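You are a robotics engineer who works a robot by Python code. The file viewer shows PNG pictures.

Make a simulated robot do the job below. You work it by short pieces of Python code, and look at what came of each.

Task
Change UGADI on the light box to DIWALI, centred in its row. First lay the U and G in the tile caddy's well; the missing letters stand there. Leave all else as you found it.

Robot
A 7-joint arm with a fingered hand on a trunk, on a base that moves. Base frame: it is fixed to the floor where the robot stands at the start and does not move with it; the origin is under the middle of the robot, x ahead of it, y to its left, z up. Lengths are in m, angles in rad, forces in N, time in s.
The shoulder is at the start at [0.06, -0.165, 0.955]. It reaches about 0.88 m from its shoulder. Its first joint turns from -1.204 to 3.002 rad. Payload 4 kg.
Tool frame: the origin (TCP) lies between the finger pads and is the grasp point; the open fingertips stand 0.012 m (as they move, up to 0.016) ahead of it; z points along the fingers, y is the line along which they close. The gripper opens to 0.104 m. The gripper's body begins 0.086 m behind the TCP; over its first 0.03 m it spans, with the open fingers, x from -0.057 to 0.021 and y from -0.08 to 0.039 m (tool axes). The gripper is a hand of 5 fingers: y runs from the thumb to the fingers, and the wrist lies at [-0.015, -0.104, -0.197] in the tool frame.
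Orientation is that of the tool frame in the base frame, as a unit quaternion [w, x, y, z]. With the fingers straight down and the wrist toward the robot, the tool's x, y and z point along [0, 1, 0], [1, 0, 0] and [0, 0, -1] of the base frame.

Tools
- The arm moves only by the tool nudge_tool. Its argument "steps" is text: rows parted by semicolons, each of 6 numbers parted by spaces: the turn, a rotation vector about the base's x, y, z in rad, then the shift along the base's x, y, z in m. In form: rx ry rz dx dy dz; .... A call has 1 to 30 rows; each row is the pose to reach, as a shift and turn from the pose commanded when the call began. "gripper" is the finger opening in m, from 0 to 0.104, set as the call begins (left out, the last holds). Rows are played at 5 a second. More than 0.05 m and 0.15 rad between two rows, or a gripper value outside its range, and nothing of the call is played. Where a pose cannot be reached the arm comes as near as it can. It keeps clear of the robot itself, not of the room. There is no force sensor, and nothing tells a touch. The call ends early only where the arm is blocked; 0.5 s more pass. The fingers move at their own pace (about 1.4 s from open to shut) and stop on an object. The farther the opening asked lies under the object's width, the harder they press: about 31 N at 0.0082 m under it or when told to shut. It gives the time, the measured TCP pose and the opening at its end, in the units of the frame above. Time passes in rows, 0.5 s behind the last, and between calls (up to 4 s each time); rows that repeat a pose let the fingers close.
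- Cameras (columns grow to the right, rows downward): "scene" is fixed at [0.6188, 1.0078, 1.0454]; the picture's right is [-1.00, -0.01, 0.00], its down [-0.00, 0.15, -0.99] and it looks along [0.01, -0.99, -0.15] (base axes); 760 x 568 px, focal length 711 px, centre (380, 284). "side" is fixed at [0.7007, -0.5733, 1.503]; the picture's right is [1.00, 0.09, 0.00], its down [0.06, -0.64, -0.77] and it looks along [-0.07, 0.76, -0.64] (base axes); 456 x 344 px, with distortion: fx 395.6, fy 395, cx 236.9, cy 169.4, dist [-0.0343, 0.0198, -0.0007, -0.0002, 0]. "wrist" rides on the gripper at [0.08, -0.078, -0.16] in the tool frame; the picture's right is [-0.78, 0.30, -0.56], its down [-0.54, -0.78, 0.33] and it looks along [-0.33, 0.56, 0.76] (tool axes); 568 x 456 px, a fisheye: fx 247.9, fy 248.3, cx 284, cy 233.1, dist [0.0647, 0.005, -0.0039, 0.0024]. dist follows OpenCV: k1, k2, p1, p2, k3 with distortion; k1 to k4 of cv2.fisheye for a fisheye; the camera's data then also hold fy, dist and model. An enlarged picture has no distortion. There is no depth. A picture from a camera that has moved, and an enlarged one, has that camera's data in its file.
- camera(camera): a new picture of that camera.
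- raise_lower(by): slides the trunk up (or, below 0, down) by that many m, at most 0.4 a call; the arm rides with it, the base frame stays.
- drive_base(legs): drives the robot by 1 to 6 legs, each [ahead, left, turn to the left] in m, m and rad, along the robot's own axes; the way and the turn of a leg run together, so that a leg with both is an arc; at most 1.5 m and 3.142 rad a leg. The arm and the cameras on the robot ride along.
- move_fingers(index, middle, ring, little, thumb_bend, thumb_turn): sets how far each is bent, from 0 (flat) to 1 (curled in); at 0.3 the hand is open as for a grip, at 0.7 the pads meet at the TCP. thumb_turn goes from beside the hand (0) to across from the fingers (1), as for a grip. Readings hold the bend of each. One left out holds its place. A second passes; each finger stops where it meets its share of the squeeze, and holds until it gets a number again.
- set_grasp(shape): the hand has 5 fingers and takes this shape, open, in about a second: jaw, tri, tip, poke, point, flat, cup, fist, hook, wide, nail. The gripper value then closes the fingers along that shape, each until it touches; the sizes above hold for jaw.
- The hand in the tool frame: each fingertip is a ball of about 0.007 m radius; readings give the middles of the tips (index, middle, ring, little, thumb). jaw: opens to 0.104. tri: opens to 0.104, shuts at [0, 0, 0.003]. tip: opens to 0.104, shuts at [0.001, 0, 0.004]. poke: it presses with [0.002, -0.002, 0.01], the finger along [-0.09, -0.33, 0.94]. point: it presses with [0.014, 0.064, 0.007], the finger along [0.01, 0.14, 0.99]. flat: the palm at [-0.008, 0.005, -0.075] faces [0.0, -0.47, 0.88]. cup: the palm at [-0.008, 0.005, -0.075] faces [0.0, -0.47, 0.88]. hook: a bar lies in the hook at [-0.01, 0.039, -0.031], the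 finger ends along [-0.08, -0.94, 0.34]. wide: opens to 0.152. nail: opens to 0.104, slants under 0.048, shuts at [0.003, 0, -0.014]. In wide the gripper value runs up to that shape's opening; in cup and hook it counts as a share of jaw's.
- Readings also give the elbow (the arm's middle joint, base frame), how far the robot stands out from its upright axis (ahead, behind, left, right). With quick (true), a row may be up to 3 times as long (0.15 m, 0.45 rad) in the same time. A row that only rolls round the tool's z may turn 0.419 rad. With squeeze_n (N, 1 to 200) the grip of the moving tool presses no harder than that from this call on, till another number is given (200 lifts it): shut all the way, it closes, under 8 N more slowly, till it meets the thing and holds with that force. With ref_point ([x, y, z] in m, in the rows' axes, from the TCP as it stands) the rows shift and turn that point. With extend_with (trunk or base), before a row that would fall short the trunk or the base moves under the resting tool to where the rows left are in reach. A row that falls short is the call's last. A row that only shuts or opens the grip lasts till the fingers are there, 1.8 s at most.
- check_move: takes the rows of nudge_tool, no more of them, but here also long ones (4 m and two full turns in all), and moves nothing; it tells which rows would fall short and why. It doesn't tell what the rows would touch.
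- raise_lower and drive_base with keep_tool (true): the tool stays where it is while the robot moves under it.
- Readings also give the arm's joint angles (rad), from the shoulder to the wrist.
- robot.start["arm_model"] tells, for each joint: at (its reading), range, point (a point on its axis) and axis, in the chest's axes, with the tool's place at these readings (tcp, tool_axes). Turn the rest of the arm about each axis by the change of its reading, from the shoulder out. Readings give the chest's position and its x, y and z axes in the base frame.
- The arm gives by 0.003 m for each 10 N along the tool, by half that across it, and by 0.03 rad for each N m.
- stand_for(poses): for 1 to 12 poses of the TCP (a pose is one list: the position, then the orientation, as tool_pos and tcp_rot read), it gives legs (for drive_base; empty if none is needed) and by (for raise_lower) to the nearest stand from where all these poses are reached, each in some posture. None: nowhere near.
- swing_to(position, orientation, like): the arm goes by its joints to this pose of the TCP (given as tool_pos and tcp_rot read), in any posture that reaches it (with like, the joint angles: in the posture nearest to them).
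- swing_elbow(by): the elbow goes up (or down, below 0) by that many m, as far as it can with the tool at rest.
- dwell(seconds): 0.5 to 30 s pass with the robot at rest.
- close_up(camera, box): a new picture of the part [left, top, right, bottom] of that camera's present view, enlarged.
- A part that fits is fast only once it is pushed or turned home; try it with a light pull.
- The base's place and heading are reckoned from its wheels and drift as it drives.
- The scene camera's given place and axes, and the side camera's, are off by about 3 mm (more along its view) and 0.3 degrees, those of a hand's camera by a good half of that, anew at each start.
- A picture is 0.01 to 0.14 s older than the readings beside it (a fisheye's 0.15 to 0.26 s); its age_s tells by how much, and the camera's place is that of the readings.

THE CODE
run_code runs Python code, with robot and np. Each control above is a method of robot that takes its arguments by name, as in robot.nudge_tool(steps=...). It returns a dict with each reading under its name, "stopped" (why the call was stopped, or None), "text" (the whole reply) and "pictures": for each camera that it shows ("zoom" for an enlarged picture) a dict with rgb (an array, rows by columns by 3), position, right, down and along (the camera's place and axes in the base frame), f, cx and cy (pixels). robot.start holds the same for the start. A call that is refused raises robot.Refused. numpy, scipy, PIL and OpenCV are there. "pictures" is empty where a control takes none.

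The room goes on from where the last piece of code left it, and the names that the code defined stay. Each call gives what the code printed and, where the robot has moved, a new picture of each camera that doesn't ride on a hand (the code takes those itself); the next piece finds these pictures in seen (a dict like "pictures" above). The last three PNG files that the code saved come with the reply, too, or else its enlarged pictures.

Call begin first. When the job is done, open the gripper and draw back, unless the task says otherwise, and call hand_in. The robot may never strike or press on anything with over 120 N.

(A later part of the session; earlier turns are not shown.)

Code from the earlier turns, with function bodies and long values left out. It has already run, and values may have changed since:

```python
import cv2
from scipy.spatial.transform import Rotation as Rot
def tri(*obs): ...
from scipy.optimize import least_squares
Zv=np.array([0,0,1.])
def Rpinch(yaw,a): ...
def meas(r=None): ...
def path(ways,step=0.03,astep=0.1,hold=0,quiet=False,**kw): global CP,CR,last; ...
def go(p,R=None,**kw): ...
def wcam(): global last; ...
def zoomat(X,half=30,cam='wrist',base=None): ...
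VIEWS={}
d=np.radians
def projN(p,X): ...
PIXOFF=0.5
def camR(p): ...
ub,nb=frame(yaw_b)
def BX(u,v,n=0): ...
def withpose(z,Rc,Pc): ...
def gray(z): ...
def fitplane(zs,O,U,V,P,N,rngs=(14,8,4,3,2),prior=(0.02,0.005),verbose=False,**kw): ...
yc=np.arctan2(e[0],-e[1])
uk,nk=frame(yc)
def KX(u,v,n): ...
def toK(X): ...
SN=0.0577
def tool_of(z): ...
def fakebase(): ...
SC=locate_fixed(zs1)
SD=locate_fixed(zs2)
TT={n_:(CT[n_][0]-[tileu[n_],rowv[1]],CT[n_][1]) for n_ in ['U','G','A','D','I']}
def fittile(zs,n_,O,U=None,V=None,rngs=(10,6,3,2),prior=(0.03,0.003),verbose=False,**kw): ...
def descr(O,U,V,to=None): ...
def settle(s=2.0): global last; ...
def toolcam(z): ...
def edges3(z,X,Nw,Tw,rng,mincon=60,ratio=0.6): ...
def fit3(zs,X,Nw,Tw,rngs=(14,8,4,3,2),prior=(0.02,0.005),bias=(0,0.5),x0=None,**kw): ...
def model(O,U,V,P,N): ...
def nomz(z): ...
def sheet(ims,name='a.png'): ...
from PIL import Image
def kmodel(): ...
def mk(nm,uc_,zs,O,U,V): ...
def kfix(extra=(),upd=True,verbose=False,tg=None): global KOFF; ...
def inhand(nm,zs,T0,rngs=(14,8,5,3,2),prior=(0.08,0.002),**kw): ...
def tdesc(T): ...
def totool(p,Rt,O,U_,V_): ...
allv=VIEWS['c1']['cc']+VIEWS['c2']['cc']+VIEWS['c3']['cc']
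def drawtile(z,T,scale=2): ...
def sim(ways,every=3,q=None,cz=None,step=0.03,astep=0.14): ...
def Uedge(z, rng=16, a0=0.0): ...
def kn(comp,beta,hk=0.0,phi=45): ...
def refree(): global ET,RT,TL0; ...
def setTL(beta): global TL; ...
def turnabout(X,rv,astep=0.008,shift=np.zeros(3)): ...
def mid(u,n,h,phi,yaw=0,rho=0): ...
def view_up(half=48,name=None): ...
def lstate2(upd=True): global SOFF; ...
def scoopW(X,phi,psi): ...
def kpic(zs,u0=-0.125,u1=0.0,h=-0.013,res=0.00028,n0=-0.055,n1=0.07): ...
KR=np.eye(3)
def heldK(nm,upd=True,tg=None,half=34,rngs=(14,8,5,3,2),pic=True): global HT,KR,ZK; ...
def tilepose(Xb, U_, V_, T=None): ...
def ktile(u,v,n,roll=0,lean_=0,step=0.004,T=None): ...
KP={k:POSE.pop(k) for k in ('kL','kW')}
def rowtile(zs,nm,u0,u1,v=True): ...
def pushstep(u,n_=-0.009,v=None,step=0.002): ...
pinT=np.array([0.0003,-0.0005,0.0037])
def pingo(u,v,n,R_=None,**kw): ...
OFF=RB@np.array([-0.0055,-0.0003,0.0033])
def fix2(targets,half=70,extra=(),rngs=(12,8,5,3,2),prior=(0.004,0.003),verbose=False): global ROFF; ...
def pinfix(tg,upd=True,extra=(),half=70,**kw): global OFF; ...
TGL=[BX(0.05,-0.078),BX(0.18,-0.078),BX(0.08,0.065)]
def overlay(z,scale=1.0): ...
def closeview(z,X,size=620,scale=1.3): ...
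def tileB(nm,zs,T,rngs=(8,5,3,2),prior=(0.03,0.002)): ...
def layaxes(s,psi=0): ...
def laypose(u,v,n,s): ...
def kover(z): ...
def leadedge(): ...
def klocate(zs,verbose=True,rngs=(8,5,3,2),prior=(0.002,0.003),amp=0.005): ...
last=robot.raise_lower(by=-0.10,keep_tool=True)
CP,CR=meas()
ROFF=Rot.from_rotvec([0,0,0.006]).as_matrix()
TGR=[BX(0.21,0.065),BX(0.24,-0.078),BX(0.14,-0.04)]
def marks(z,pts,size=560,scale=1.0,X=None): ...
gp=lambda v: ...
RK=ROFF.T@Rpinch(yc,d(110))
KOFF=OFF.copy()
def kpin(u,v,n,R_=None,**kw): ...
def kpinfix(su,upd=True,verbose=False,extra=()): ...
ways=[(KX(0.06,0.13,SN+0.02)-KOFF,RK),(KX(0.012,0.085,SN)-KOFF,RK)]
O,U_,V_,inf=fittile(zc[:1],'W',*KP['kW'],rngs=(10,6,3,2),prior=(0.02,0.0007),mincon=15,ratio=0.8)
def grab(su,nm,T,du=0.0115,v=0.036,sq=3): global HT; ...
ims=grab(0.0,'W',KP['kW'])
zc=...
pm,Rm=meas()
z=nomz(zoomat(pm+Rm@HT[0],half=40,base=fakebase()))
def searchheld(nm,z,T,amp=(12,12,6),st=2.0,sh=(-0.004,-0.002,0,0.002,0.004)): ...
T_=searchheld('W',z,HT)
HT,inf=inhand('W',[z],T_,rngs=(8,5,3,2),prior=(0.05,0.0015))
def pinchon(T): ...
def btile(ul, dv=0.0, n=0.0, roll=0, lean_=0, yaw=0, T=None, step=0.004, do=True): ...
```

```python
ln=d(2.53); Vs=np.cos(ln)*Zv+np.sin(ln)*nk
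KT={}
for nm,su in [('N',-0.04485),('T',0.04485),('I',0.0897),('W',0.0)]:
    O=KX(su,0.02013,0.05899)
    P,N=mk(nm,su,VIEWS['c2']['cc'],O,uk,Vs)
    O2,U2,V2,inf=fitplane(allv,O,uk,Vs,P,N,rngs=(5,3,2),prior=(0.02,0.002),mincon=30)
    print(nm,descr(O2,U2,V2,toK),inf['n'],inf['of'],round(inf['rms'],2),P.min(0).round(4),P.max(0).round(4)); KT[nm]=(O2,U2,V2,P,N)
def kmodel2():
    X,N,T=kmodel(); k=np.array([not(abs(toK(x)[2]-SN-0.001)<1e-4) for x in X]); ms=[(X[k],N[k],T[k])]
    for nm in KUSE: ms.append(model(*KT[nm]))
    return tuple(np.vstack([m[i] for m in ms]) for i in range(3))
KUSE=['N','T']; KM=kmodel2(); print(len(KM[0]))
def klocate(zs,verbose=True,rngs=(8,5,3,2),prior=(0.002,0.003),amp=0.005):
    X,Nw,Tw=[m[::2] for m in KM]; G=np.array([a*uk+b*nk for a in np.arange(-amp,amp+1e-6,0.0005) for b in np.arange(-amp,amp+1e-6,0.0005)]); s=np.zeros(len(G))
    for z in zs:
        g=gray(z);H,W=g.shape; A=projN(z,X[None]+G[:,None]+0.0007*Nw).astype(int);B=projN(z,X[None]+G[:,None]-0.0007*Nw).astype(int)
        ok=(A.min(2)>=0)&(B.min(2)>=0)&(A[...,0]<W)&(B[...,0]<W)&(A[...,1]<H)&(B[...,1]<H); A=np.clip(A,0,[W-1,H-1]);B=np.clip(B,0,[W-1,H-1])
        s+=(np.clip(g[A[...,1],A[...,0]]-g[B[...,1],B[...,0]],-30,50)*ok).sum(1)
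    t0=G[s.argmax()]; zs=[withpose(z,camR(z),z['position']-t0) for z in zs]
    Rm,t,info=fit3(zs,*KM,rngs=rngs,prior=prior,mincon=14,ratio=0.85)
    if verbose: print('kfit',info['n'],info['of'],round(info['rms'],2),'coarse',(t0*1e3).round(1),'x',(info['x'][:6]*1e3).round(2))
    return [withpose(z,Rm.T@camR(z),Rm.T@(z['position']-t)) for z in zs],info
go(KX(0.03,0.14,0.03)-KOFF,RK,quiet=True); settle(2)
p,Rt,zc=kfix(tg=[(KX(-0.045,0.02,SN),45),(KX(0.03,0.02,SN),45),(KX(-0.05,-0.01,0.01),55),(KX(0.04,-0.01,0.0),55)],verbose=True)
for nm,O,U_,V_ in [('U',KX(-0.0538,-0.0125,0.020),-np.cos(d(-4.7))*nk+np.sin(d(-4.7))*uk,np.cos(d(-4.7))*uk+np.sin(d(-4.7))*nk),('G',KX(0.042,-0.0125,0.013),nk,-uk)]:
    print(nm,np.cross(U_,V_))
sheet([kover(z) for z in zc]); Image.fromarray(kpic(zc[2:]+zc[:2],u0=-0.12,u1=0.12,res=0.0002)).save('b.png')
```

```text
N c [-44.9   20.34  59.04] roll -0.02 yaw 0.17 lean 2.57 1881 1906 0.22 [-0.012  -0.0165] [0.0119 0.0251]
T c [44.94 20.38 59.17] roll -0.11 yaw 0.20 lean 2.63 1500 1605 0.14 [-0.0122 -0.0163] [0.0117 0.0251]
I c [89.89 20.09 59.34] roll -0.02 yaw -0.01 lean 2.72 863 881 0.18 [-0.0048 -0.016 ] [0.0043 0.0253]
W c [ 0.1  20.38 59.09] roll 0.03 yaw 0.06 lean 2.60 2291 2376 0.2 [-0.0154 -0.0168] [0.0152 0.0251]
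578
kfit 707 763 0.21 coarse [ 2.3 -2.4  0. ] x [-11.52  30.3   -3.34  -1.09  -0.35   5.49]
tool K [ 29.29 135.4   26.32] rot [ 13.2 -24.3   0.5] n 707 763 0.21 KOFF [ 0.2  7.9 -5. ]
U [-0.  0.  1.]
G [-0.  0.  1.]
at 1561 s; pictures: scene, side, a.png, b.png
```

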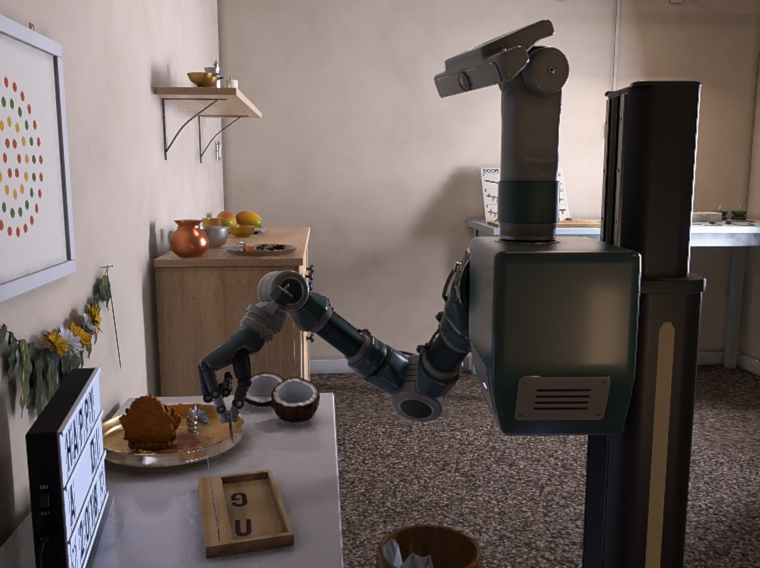

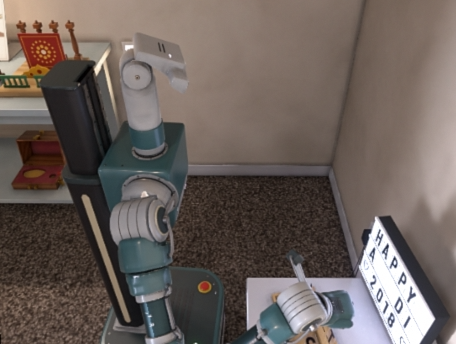

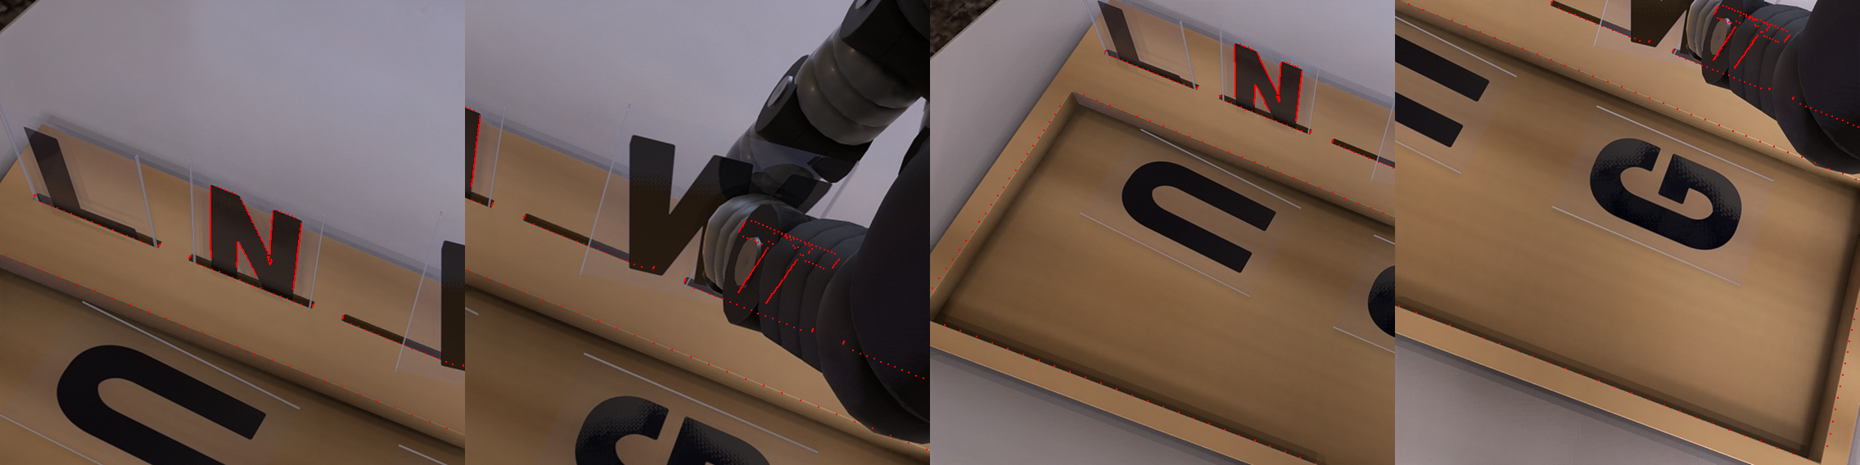

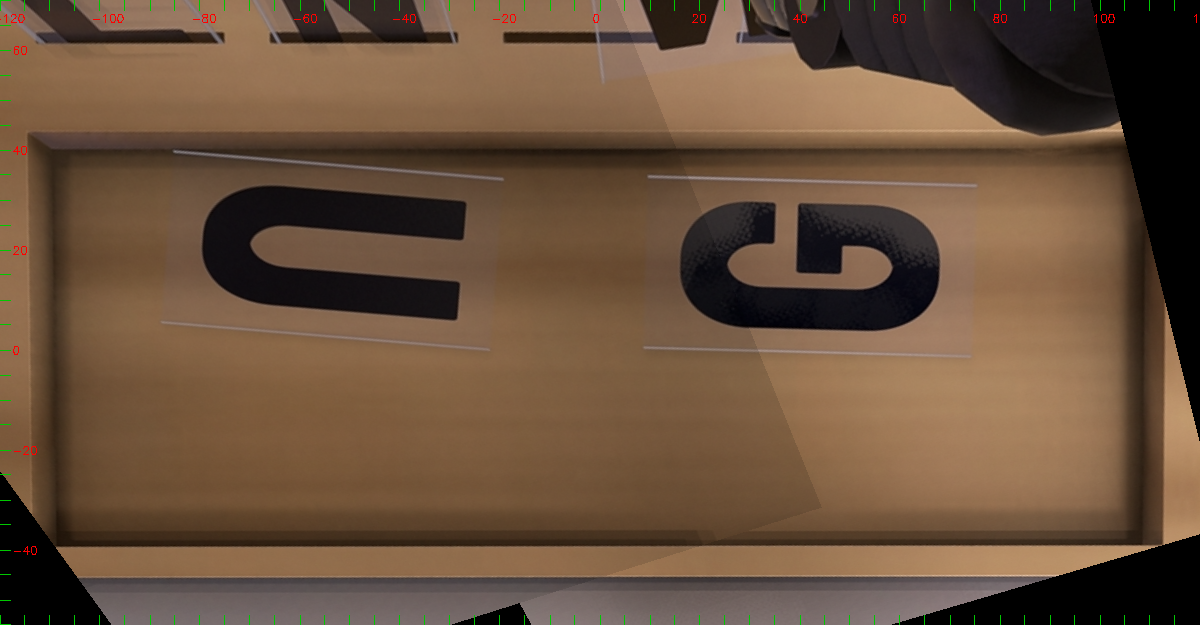

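```python
import inspect, types
names=[k for k,v in globals().items() if isinstance(v,types.FunctionType)]
print('KOFF',KOFF,'OFF',OFF,'pinT',pinT,'KUSE',KUSE,'TGR',TGR,'TGL',TGL)
print('KT',{k:descr(*v[:3],toK) for k,v in KT.items()})
print('KP',{k:descr(*v[:3],toK) for k,v in KP.items()})
print(tdesc(HT)); print(ROFF); print(last['text'])
print('TT',{k:len(v[0]) for k,v in TT.items()}, {k:len(v[3]) for k,v in KT.items()})
```

```text
KOFF [ 0.0002  0.0079 -0.005 ] OFF [ 0.0061  0.0093 -0.0023] pinT [ 0.0003 -0.0005  0.0037] KUSE ['N', 'T'] TGR [array([ 1.0594, -0.0227,  0.69  ]), array([ 1.0663, -0.0519,  0.547 ]), array([1.0433, 0.0454, 0.585 ])] TGL [array([1.0225, 0.133 , 0.547 ]), array([1.0525, 0.0065, 0.547 ]), array([1.0294, 0.1038, 0.69  ])]
KT {'N': 'c [-44.9   20.34  59.04] roll -0.02 yaw 0.17 lean 2.57', 'T': 'c [44.94 20.38 59.17] roll -0.11 yaw 0.20 lean 2.63', 'I': 'c [89.89 20.09 59.34] roll -0.02 yaw -0.01 lean 2.72', 'W': 'c [ 0.1  20.38 59.09] roll 0.03 yaw 0.06 lean 2.60'}
KP {'kL': 'c [-89.79  20.13  58.99] roll 0.07 yaw 0.16 lean 2.54', 'kW': 'c [ 0.16 20.05 59.08] roll 0.50 yaw 0.12 lean 2.59'}
O [ 2.97 -1.91 18.56]  U [-0.921  0.15  -0.359] V [ 0.37   0.048 -0.928]
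[[ 1.    -0.006  0.   ]
 [ 0.006  1.     0.   ]
 [ 0.     0.     1.   ]]
t: 1561.2
tool_pos: [0.8584, -0.0713, 0.6636]
tcp_rot: [-0.142, 0.593, 0.786, 0.104]
finger_gap: 0.0001
shape: tip
bend: [0.69, 0.97, 0.98, 0.99, 0.69, 1.0]
fingertips: [[0.0021, 0.0042, 0.0041], [-0.009, -0.0036, -0.0527], [-0.0246, -0.0061, -0.0606], [-0.0365, -0.0067, -0.0661], [0.0004, -0.0078, 0.0018]]
joint angles: [0.293, 0.724, 0.054, 2.1, 1.131, -1.569, 0.316]
elbow: [0.5425, -0.2634, 0.6491]
trunk travel left (down, up): [-0.383, 0.527]
robot x, y, heading: [0.3845, 0.1267, 0.01]
stands out: [0.526, 0.24, 0.24, 0.469]
chest position: [0.3868, 0.1234, 0.8877]
chest axes: [[1.0, 0.0081, -0.0017], [-0.0081, 1.0, 0.003], [0.0017, -0.003, 1.0]]
TT {'U': 227, 'G': 220, 'A': 182, 'D': 229, 'I': 121, 'H': 229, 'A1': 182, 'P1': 176, 'P2': 175, 'Y': 158, 'h1': 171, '2': 176, '0': 215, '1': 133, '8': 190, 'h2': 169, 'L': 227, 'W': 227} {'N': 191, 'T': 135, 'I': 91, 'W': 226}
at 1561 s; pictures: none, as the robot has not moved
```

```python
KOFF=np.array([0.0039,0.0083,0.0003])
def fit3q(zs,X,Nw,Tw,rngs=(8,5,3,2),prior=(0.001,0.003),w=3.0,c=None,**kw):
    c=X.mean(0) if c is None else c; x=np.zeros(7)
    def tr(x): Rm=Rot.from_rotvec(x[:3]).as_matrix(); return Rm,c+x[3:6]-Rm@c
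    for rng in rngs:
        Rm,t=tr(x); ee=[(z,)+edges3(z,X@Rm.T+t,Nw@Rm.T,Tw@Rm.T,rng,**kw) for z in zs]; ee=[e for e in ee if len(e[1])]
        if not ee: raise RuntimeError('no edges')
        s=max(1,rng/3)*1.5
        def raw(x):
            Rm,t=tr(x); return np.concatenate([(((projN(z,X[i]@Rm.T+t)-q)*m).sum(1)+x[6])/0.3 for z,i,q,m in ee])
        def f(x):
            r=raw(x); return np.r_[np.sign(r)*s*np.sqrt(np.log1p((r/s)**2))/w,x[:3]/prior[0],x[3:6]/prior[1],x[6]/0.3]
        r=least_squares(f,x,x_scale=[1e-3]*6+[0.3]); x=r.x
    rr=raw(x)*0.3; inl=np.abs(rr)<0.8
    return tr(x)+({'n':int(inl.sum()),'of':len(rr),'rms':float(np.sqrt(np.mean(rr[inl]**2))),'bias':float(x[6]),'x':x,'sd':np.sqrt(np.diag(np.linalg.inv(r.jac.T@r.jac))),'ee':ee,'res':rr},)
def klocate(zs,verbose=True,rngs=(8,5,3,2),prior=(0.0015,0.002),amp=0.005):
    X,Nw,Tw=[m[::2] for m in KM]; G=np.array([a*uk+b*nk for a in np.arange(-amp,amp+1e-6,0.0005) for b in np.arange(-amp,amp+1e-6,0.0005)]); s=np.zeros(len(G))
    for z in zs:
        g=gray(z);H,W=g.shape; A=projN(z,X[None]+G[:,None]+0.0007*Nw).astype(int);B=projN(z,X[None]+G[:,None]-0.0007*Nw).astype(int)
        ok=(A.min(2)>=0)&(B.min(2)>=0)&(A[...,0]<W)&(B[...,0]<W)&(A[...,1]<H)&(B[...,1]<H); A=np.clip(A,0,[W-1,H-1]);B=np.clip(B,0,[W-1,H-1])
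        s+=(np.clip(g[A[...,1],A[...,0]]-g[B[...,1],B[...,0]],-30,50)*ok).sum(1)
    t0=G[s.argmax()]; zs=[withpose(z,camR(z),z['position']-t0) for z in zs]
    Rm,t,info=fit3q(zs,*KM,rngs=rngs,prior=prior,mincon=14,ratio=0.85)
    if verbose: print('kfit',info['n'],info['of'],round(info['rms'],2),'coarse',(t0*1e3).round(1),'x',(info['x'][:6]*1e3).round(2),'sd',(info['sd'][:6]*1e3).round(2))
    return [withpose(z,Rm.T@camR(z),Rm.T@(z['position']-t)) for z in zs],info
def kfix(extra=(),upd=True,verbose=False,tg=None):
    global KOFF
    b=fakebase(); pm0=meas()[0]; pm=toK(pm0); u_=float(np.clip(pm[0],-0.09,0.09))
    zs=[nomz(zoomat(X-KOFF,half=h,base=b)) for X,h in list(extra)+(tg or [(KX(u_,0.01,SN-0.01),60),(KX(u_-0.02,0,-0.01),75)])]
    zs=[withpose(z,ROFF@camR(z),CP+KOFF+ROFF@(z['position']-pm0)) for z in zs]
    zc,info=klocate(zs,verbose); p,Rt=tool_of(zc[0])
    if upd: KOFF=p-CP
    print('tool K',(toK(p)*1e3).round(2),'rot',(Rot.from_matrix(Rt@CR.T).as_rotvec()*1e3).round(1),'n',info['n'],info['of'],round(info['rms'],2),'KOFF',((p-CP)*1e3).round(1))
    return p,Rt,zc
tg=[(KX(-0.04485,0.02,SN),40),(KX(0.045,0.02,SN),40),(KX(0.0,0,0.0),70)]
p,Rt,zc=kfix(tg=tg,upd=False,verbose=True)
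sheet([kover(z) for z in zc]+[wcam()['rgb']])
```

```text
kfit 472 570 0.31 coarse [ 2.2 -2.   0. ] x [ 2.61  5.18  3.81 -1.02 -0.71  4.14] sd [1.14 1.3  0.52 0.05 0.05 0.22]
tool K [ 28.55 138.14  29.5 ] rot [-1.   0.8 -0.7] n 472 570 0.31 KOFF [ 3.   9.6 -2.3]
Traceback (most recent call last):
  File "code173", line 37, in <module>
    sheet([kover(z) for z in zc]+[wcam()['rgb']])
    ~~~~~^^^^^^^^^^^^^^^^^^^^^^^^^^^^^^^^^^^^^^^^
  File "code82", line 10, in sheet
    a=np.vstack([np.hstack(ims[i:i+4]) for i in range(0,len(ims),4)]); im=Image.fromarray(a); im.resize((1860,int(im.height*1860/im.width))).save(name)
                 ~~~~~~~~~^^^^^^^^^^^^
ValueError: all the input array dimensions except for the concatenation axis must match exactly, but along dimension 0, the array at index 0 has size 568 and the array at index 3 has size 456
at 1561 s; pictures: 1965_zoom.png, 1966_zoom.png, 1967_zoom.png
```

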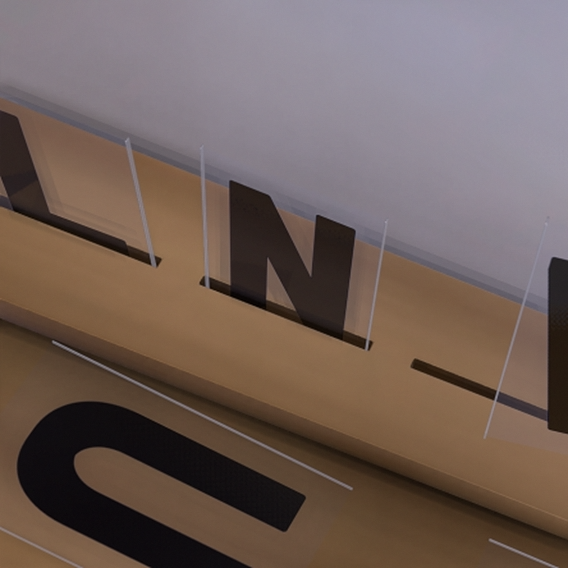

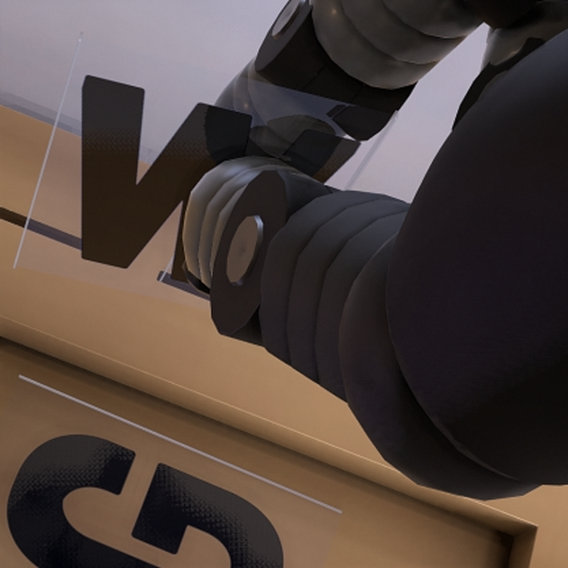

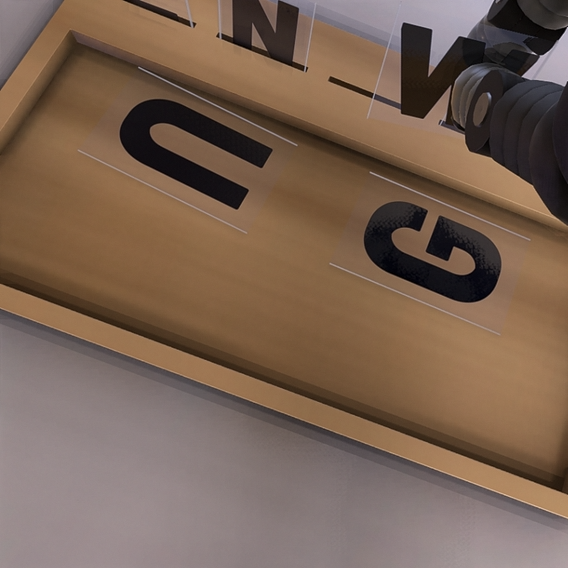

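```python
def sheet(ims,name='a.png',n=4,W=1860):
    ims=[np.asarray(i).astype(np.uint8) for i in ims]; h=ims[0].shape[0]
    ims=[cv2.resize(i,(h,h),interpolation=cv2.INTER_AREA) if i.shape[:2]!=(h,h) and abs(i.shape[0]/i.shape[1]-1)<0.02 else i for i in ims]
    out=[]
    for i in ims:
        if i.shape[:2]!=(h,h):
            s=h/max(i.shape[:2]); j=cv2.resize(i,None,fx=s,fy=s); k=np.zeros((h,h,3),np.uint8); k[:min(h,j.shape[0]),:min(h,j.shape[1])]=j[:h,:h]; i=k
        out.append(i)
    n=min(n,len(out))
    while len(out)%n: out.append(out[0]*0)
    a=np.vstack([np.hstack(out[i:i+n]) for i in range(0,len(out),n)]); im=Image.fromarray(a)
    if im.width>W: im=im.resize((W,int(im.height*W/im.width)))
    im.save(name)
def ktile(u,v,n,roll=0,lean_=0,step=0.004,T=None,yaw=0,do=True):
    Rm=Rot.from_rotvec(d(yaw)*Zv).as_matrix()@Rot.from_rotvec(-d(lean_)*uk).as_matrix()@Rot.from_rotvec(-d(roll)*nk).as_matrix()
    p_,R_=tilepose(KX(u,v,n),Rm@uk,Rm@Zv,T)
    if do: go(p_-KOFF,KR.T@R_,step=step,astep=0.03,quiet=True)
    return p_-KOFF,KR.T@R_
TGK=[(KX(-0.06,0.015,SN),45),(KX(0.0,0,0.0),70)]
im0=heldK('W',tg=TGK); pinchon(HT)
print(descr(*[meas()[0]+KOFF+meas()[1]@HT[0],meas()[1]@HT[1],meas()[1]@HT[2]],toK))
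sim([ktile(0,0.02,SN,do=False)],every=2)
ktile(0,0.02,SN,step=0.01); settle(2)
im1=heldK('W',tg=TGK)
sc=withpose(zoomat(KX(0,0.03,SN),half=64,cam='scene'),*SC); sd=withpose(zoomat(KX(0,0.03,SN),half=38,cam='side'),*SD)
sheet([im0,im1,kover(ZK[1]),kover(ZK[2]),kover(sc),kover(sd)],n=3)
```

```text
tool K [ 28.59 137.38  29.73] rot [-0.4  0.8  0.1] n 478 587 0.32 KOFF [ 3.2  9.6 -3. ]
  tile c [ 19.5  121.43  27.45] roll 1.22 yaw 8.46 lean 3.63 corners [array([ 3.71, 88.15, 22.85]), array([37.33, 88.87, 27.87])] 138 161 0.23 | in hand [ 3.1 -2.3 18.1]
  contacts on tile [array([ 6.9, 13. ,  4.7]), array([ 7.5, 13.8, -7.6])]
c [ 16.51 117.93  27.83] roll 0.91 yaw 8.03 lean 3.87
0 [ 0.25  0.69  0.04  2.1   1.05 -1.5   0.32] el [ 0.53 -0.26  0.64] wr [ 0.78 -0.17  0.82]
2 [ 0.15  0.6  -0.    2.08  0.88 -1.36  0.35] el [ 0.51 -0.23  0.61] wr [ 0.78 -0.15  0.77]
tool K [12.98 71.62 56.73] rot [-2.9  5.4  1.6] n 292 328 0.28 KOFF [ 3.4  6.2 -0.2]
  tile c [ 3.31 55.71 56.67] roll 0.06 yaw 0.41 lean 0.47 corners [array([-13.65,  22.7 ,  56.28]), array([20.35, 22.73, 56.52])] 141 166 0.23 | in hand [ 3.  -2.4 18.2]
at 1565 s; pictures: scene, side, a.png
```

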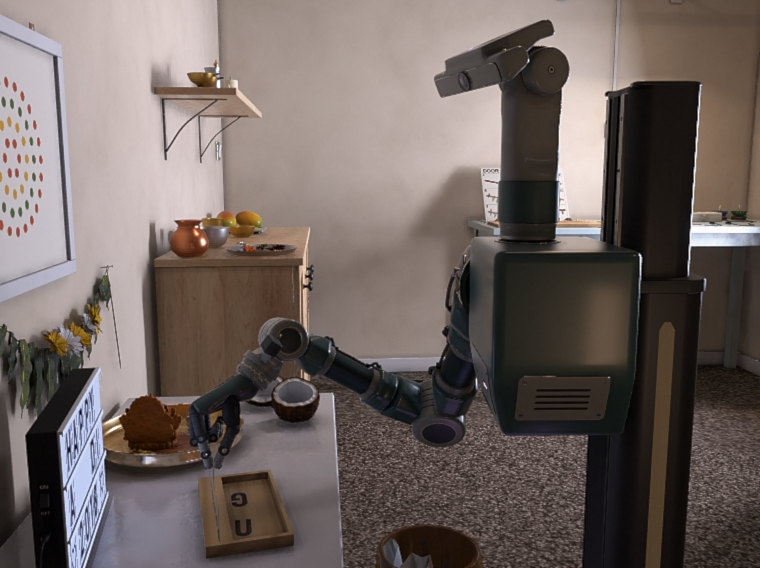

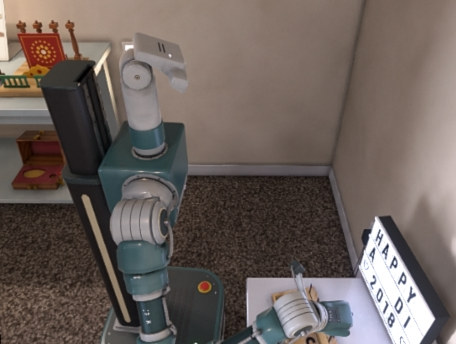

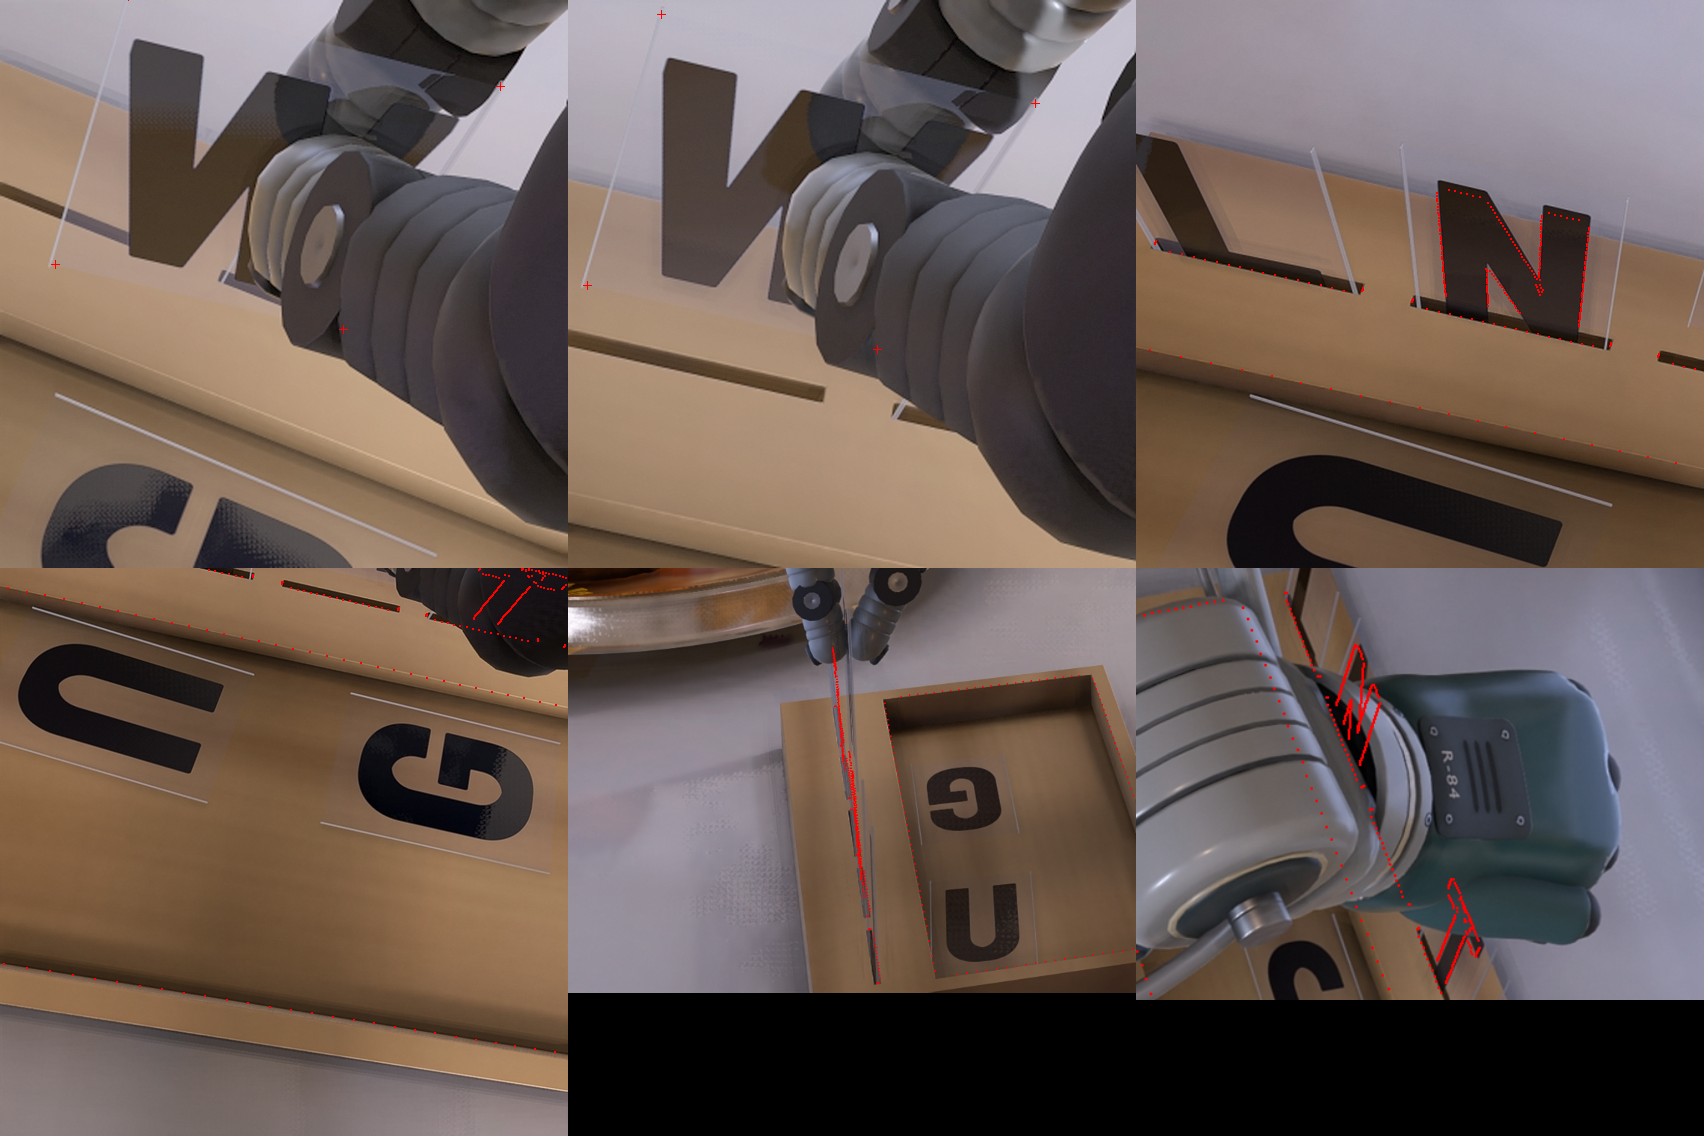

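```python
def crop(z,X,pts=(),hw=70,hh=110,s=5,gam=0.8,lines=()):
    c=projN(z,np.array(X)[None])[0]; x0=int(c[0]-hw); y0=int(c[1]-hh); im=np.asarray(z['rgb']).astype(np.uint8)
    im=cv2.copyMakeBorder(im,400,400,400,400,cv2.BORDER_CONSTANT)[y0+400:y0+400+2*hh,x0+400:x0+400+2*hw]
    im=cv2.resize((255*(im/255.)**gam).astype(np.uint8),None,fx=s,fy=s,interpolation=cv2.INTER_CUBIC)
    for k,P_ in enumerate(pts):
        col=[(255,0,0),(0,255,0),(0,200,255),(255,255,0)][k%4]
        for q in projN(z,np.array(P_)): cv2.drawMarker(im,(int(round((q[0]-x0)*s)),int(round((q[1]-y0)*s))),col,cv2.MARKER_CROSS,7,1)
    return im
def corners(T): O,U_,V_=T; return [O+a*0.017*U_+b*0.033*V_ for a in (-1,1) for b in (-1,1)]
def heldW(zc): p,Rt=tool_of(zc[0]); return p+Rt@HT[0],Rt@HT[1],Rt@HT[2]
slotp=[KX(su+a,0,SN+b) for su in (-0.0897,-0.04485,0,0.04485,0.0897) for a in (-0.018,0.018) for b in (-0.001,0.001)]
tops=[c for k in 'NTI' for c in corners(KT[k][:3])[1::2]]
a=crop(sc,KX(0,0.025,SN),hh=130,hw=60,s=4); b=crop(sc,KX(0,0.025,SN),[corners(heldW(ZK)),slotp,tops],hh=130,hw=60,s=4)
Image.fromarray(np.hstack([a,b])).save('a.png'); print(PIXOFF)
```

```text
0.5
at 1565 s; pictures: a.png
```

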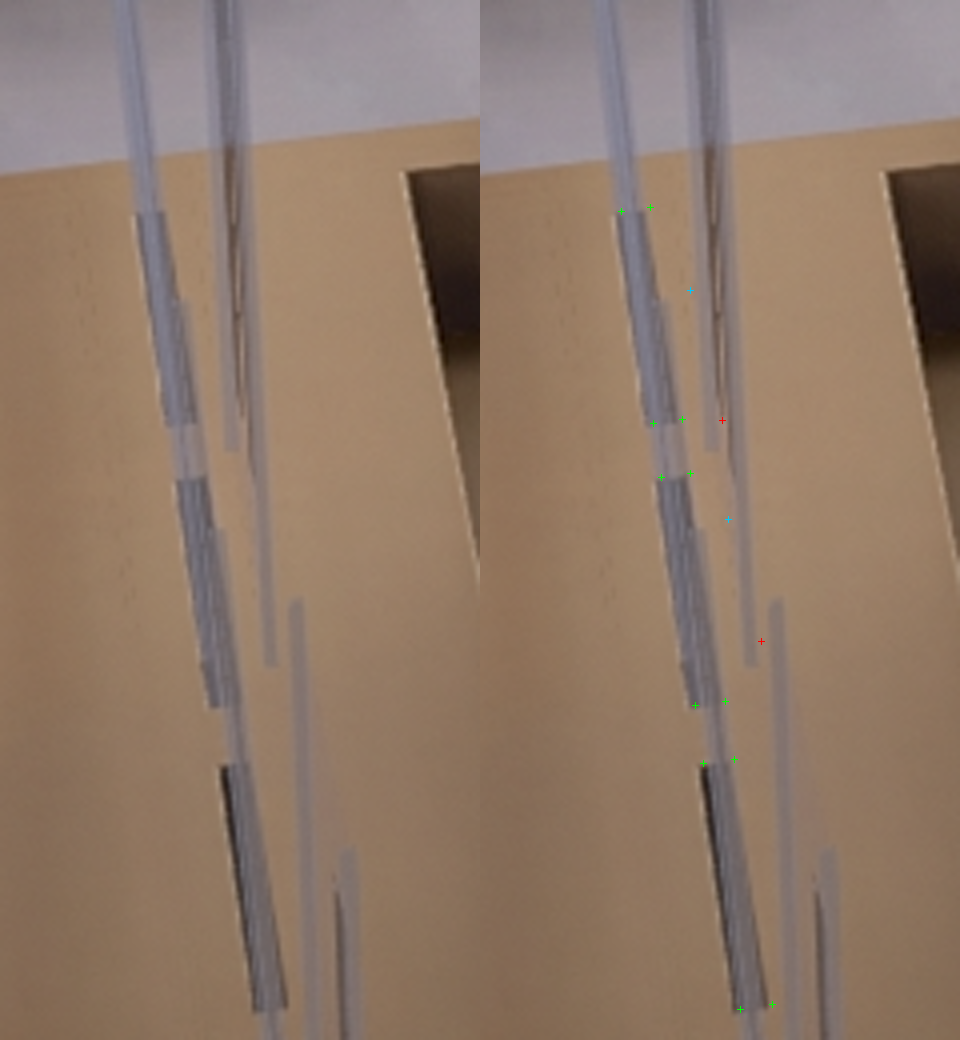

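```python
KUSE=[]; KM=kmodel2(); print(len(KM[0]))
TGK=[(KX(-0.06,0.0,SN-0.01),50),(KX(0.0,0,-0.005),70),(KX(-0.08,0,-0.01),60),(KX(0.07,0,-0.02),60)]
p,Rt,zc=kfix(tg=TGK,upd=False,verbose=True)
im1=heldK('W',tg=TGK)
a=crop(sc,KX(0,0.025,SN),[corners(heldW(ZK)),slotp],hh=130,hw=60,s=4)
Image.fromarray(a).save('b.png')
sheet([kover(z) for z in ZK[1:]]+[im1],n=3)
```

```text
252
kfit 227 243 0.24 coarse [ 0.6 -1.9  0. ] x [0.53 1.13 1.68 0.04 0.01 0.45] sd [1.21 1.41 0.31 0.03 0.06 0.11]
tool K [13.36 71.51 56.79] rot [-2.   6.4  1.7] n 227 243 0.24 KOFF [ 3.6  5.8 -0.3]
tool K [13.37 71.43 56.79] rot [-1.4  6.7  1.6] n 243 263 0.26 KOFF [ 3.6  5.8 -0.4]
  tile c [ 3.67 55.36 56.81] roll -0.06 yaw 0.42 lean 0.52 corners [array([-13.36,  22.38,  56.38]), array([20.63, 22.34, 56.63])] 139 165 0.22 | in hand [ 3.  -2.4 18.4]
at 1565 s; pictures: b.png, a.png
```

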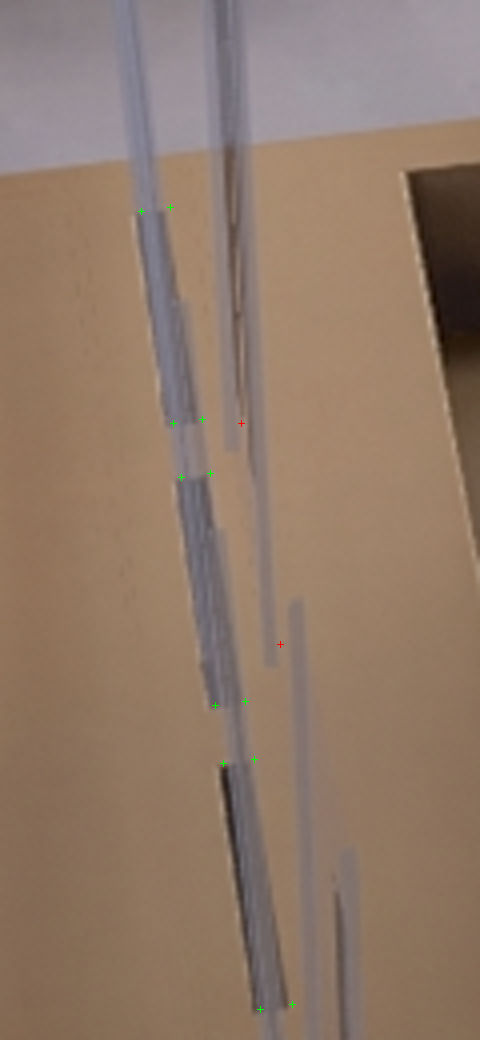

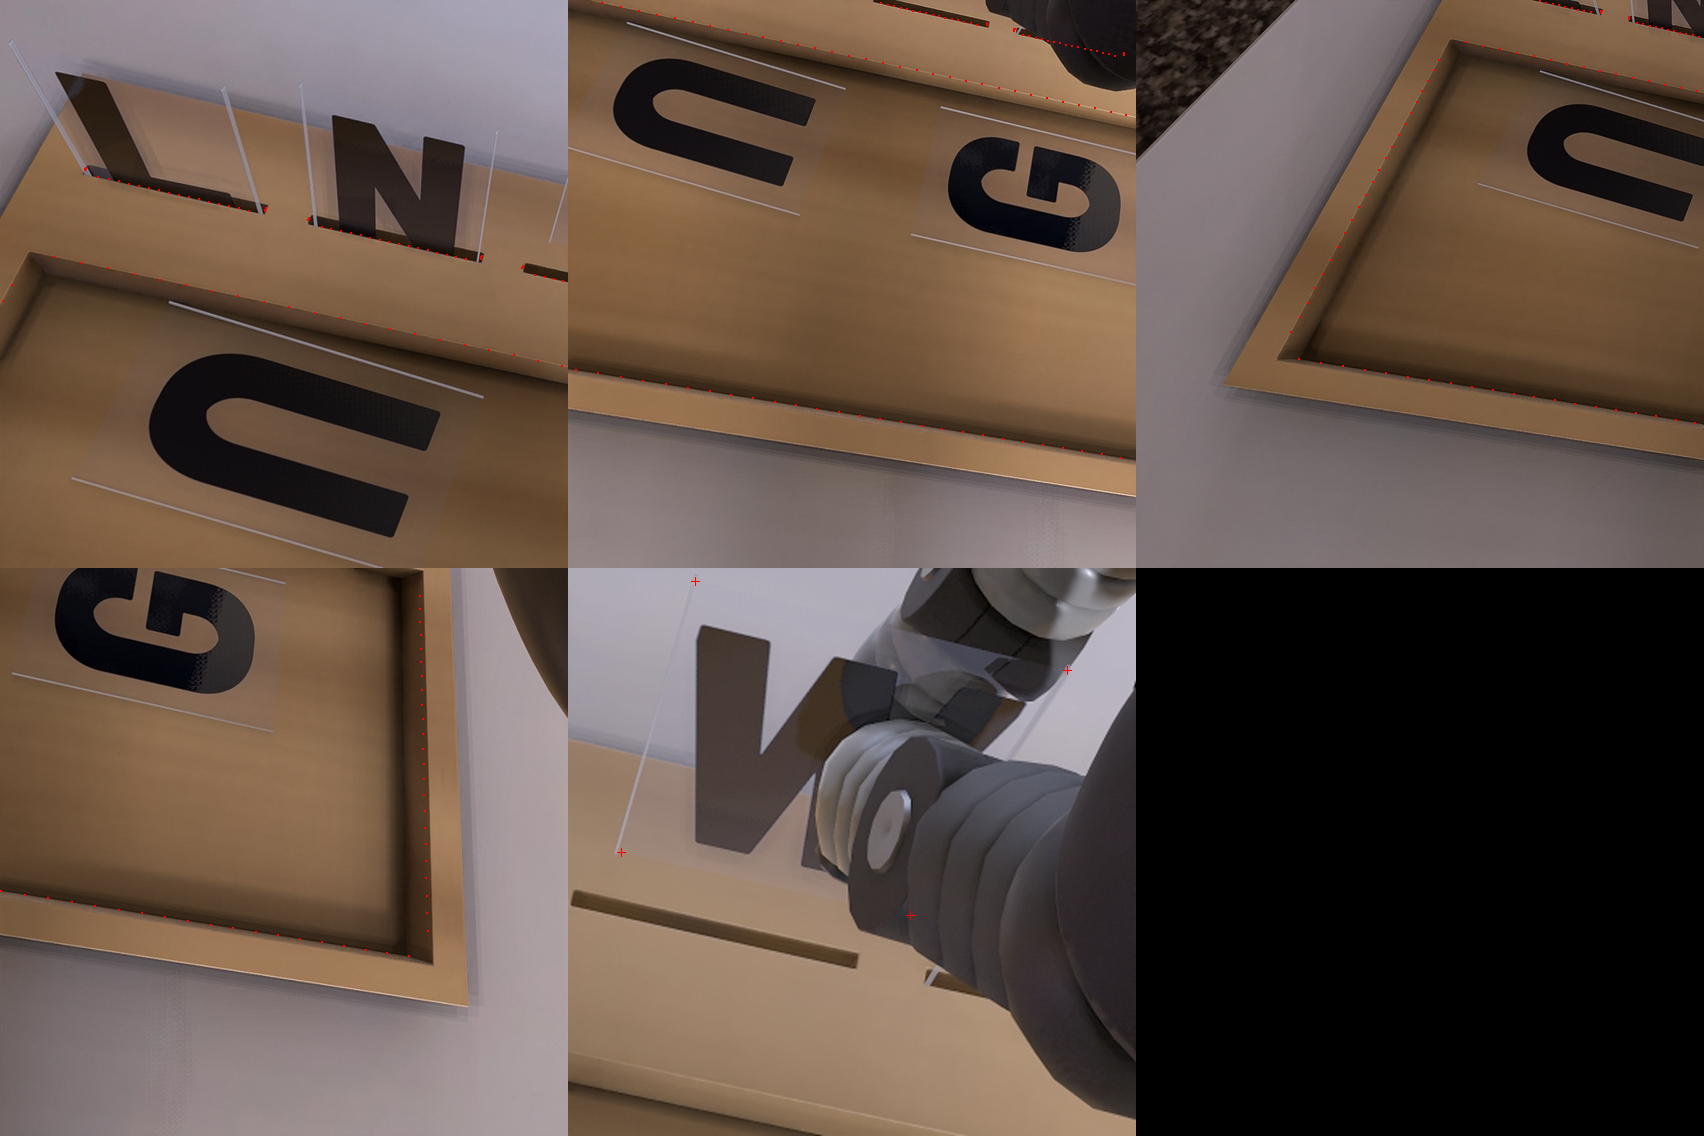

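```python
c=projN(sc,KX(0,0.025,SN)[None])[0]; x0=int(c[0]-60); y0=int(c[1]-130)
def sp(x,y): return (x0+x/4,y0+y/4)
for dx,dy in [(0,0),(6,-3)]:
    r=tri((ZK[0],48,285),(sc,*sp(271+dx,666+dy))); print(r, toK(r[0] if isinstance(r,tuple) else r)*1e3)
print('cam K',toK(ZK[0]['position'])*1e3)
Image.fromarray(crop(ZK[0],corners(heldW(ZK))[0],[corners(heldW(ZK))],hw=60,hh=60,s=6)).save('a.png')
```

```text
(array([ 0.8758, -0.0161,  0.5479]), [0.0002, 0.0002]) [-13.8904  21.1495  56.8373]
(array([ 0.8755, -0.0161,  0.5481]), [0.0001, 0.0001]) [-13.977   21.3495  56.5501]
cam K [-13.8105 243.8658 -25.5691]
at 1565 s; pictures: a.png
```

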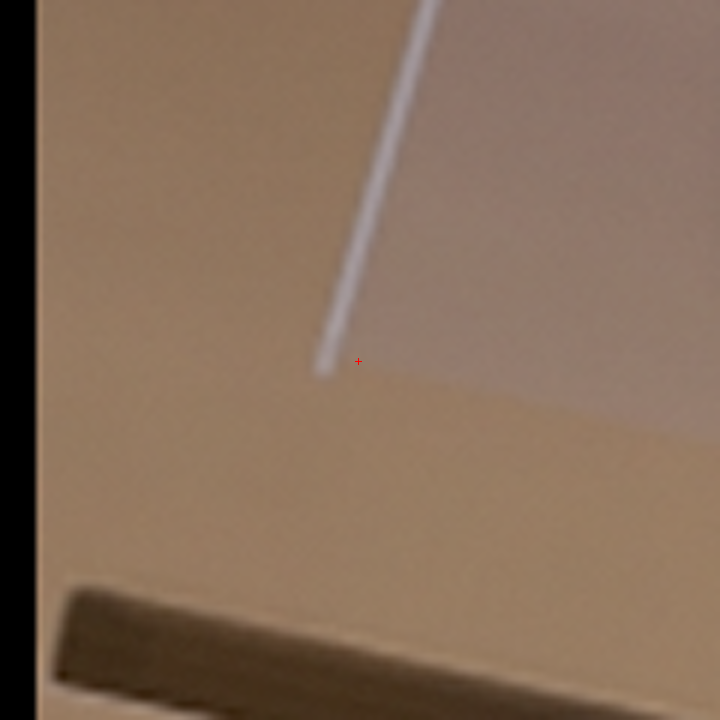

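```python
HB=np.array([-0.0006,-0.0011,0.00015])   # true minus fitted, K axes
def kt(u,v,n=None,**kw):
    n=SN if n is None else n
    ktile(u-HB[0],v-HB[1],n-HB[2],**kw); settle(1.5)
def kcheck(nm,su,upd=True,v=0.005):
    im=heldK(nm,tg=TGK,upd=upd)
    T=heldW(ZK); T=(T[0]+HB[0]*uk+HB[1]*Zv+HB[2]*nk,T[1],T[2]); cs=corners(T)
    print('  true corners',[(toK(c)*1e3).round(2) for c in cs[::2]])
    s=withpose(zoomat(KX(su,0.03,SN),half=64,cam='scene'),*SC); s['cx']=s['cx']-1.5; s['cy']=s['cy']+0.75
    z=withpose(zoomat(KX(su,0.0,SN)-KOFF,half=30,base=fakebase()),camR(ZK[0]),ZK[0]['position'])
    a=crop(s,KX(su,v,SN),[cs],hh=70,hw=35,s=5); a0=crop(s,KX(su,v,SN),hh=70,hw=35,s=5)
    b=crop(z,KX(su,0,SN),[cs],hw=233,hh=117,s=3,gam=0.7)[:700]
    Image.fromarray(np.hstack([a0,a,b])).save('a.png')
    return T
kt(0,0.008); T=kcheck('W',0)
kt(0,0.004); T=kcheck('W',0)
```

```text
tool K [ 9.15 58.47 58.02] rot [-0.9 -0.9  0.7] n 206 229 0.27 KOFF [ 3.9  7.1 -0.1]
  tile c [-0.87 42.16 58.84] roll -0.22 yaw -1.41 lean -0.30 corners [array([-17.98,   9.23,  59.43]), array([16.01,  9.1 , 58.59])] 136 161 0.24 | in hand [ 3.3 -2.  18.8]
  true corners [array([-18.58,   8.13,  59.58]), array([15.41,  8.  , 58.74])]
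tool K [10.2  54.73 56.74] rot [-2.9  8.1 -1.4] n 180 217 0.14 KOFF [3.5 7.4 0.2]
  tile c [ 0.53 38.01 57.43] roll 0.26 yaw 0.85 lean 0.05 corners [array([-16.31,   4.93,  57.15]), array([17.68,  5.09, 57.65])] 136 159 0.27 | in hand [ 2.9 -1.6 19. ]
  true corners [array([-16.91,   3.83,  57.3 ]), array([17.08,  3.99, 57.8 ])]
at 1570 s; pictures: scene, side
```

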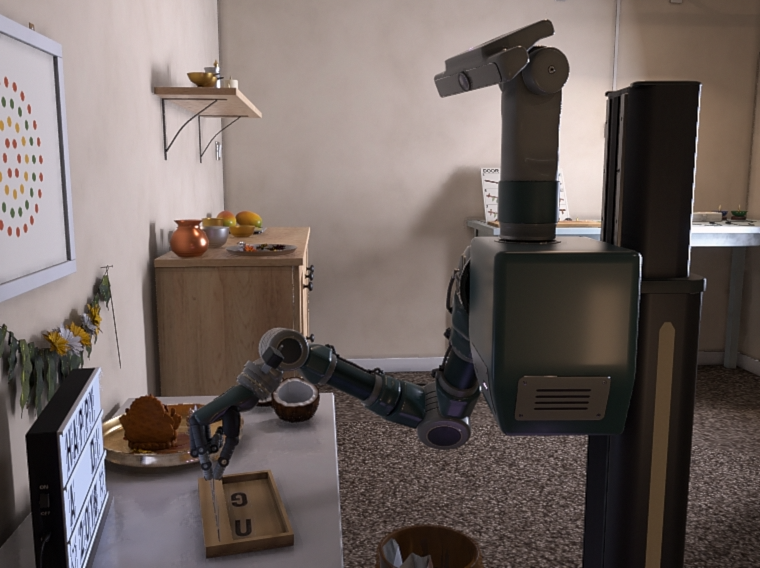

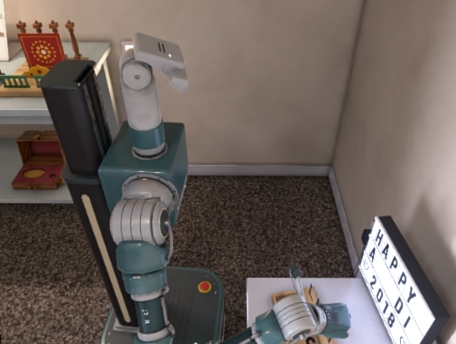

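```python
import os
im=Image.open('a.png'); print(im.size, os.getcwd()); im.save('b.png')
```

```text
(2098, 700) /workdir/runs/start0
at 1570 s; pictures: none, as the robot has not moved
```

```python
def savew(a,name='a.png',W=1860):
    im=Image.fromarray(np.asarray(a).astype(np.uint8))
    if im.width>W: im=im.resize((W,int(im.height*W/im.width)),Image.LANCZOS)
    if im.height>1500: im=im.resize((int(im.width*1500/im.height),1500),Image.LANCZOS)
    im.save(name)
savew(np.asarray(Image.open('b.png')))
def kcheck(nm,su,upd=True,v=0.005):
    im=heldK(nm,tg=TGK,upd=upd)
    T=heldW(ZK); T=(T[0]+HB[0]*uk+HB[1]*Zv+HB[2]*nk,T[1],T[2]); cs=corners(T)
    print('  true corners',[(toK(c)*1e3).round(2) for c in cs[::2]])
    s=withpose(zoomat(KX(su,0.03,SN),half=64,cam='scene'),*SC); s['cx']=s['cx']-1.5; s['cy']=s['cy']+0.75
    z=withpose(zoomat(KX(su,0.0,SN)-KOFF,half=30,base=fakebase()),camR(ZK[0]),ZK[0]['position'])
    a=crop(s,KX(su,v,SN),[cs],hh=70,hw=35,s=5); a0=crop(s,KX(su,v,SN),hh=70,hw=35,s=5)
    b=crop(z,KX(su,0,SN),[cs],hw=190,hh=117,s=3,gam=0.7)[:700]
    savew(np.hstack([a0,a,b]))
    return T
```

```text
at 1570 s; pictures: a.png
```

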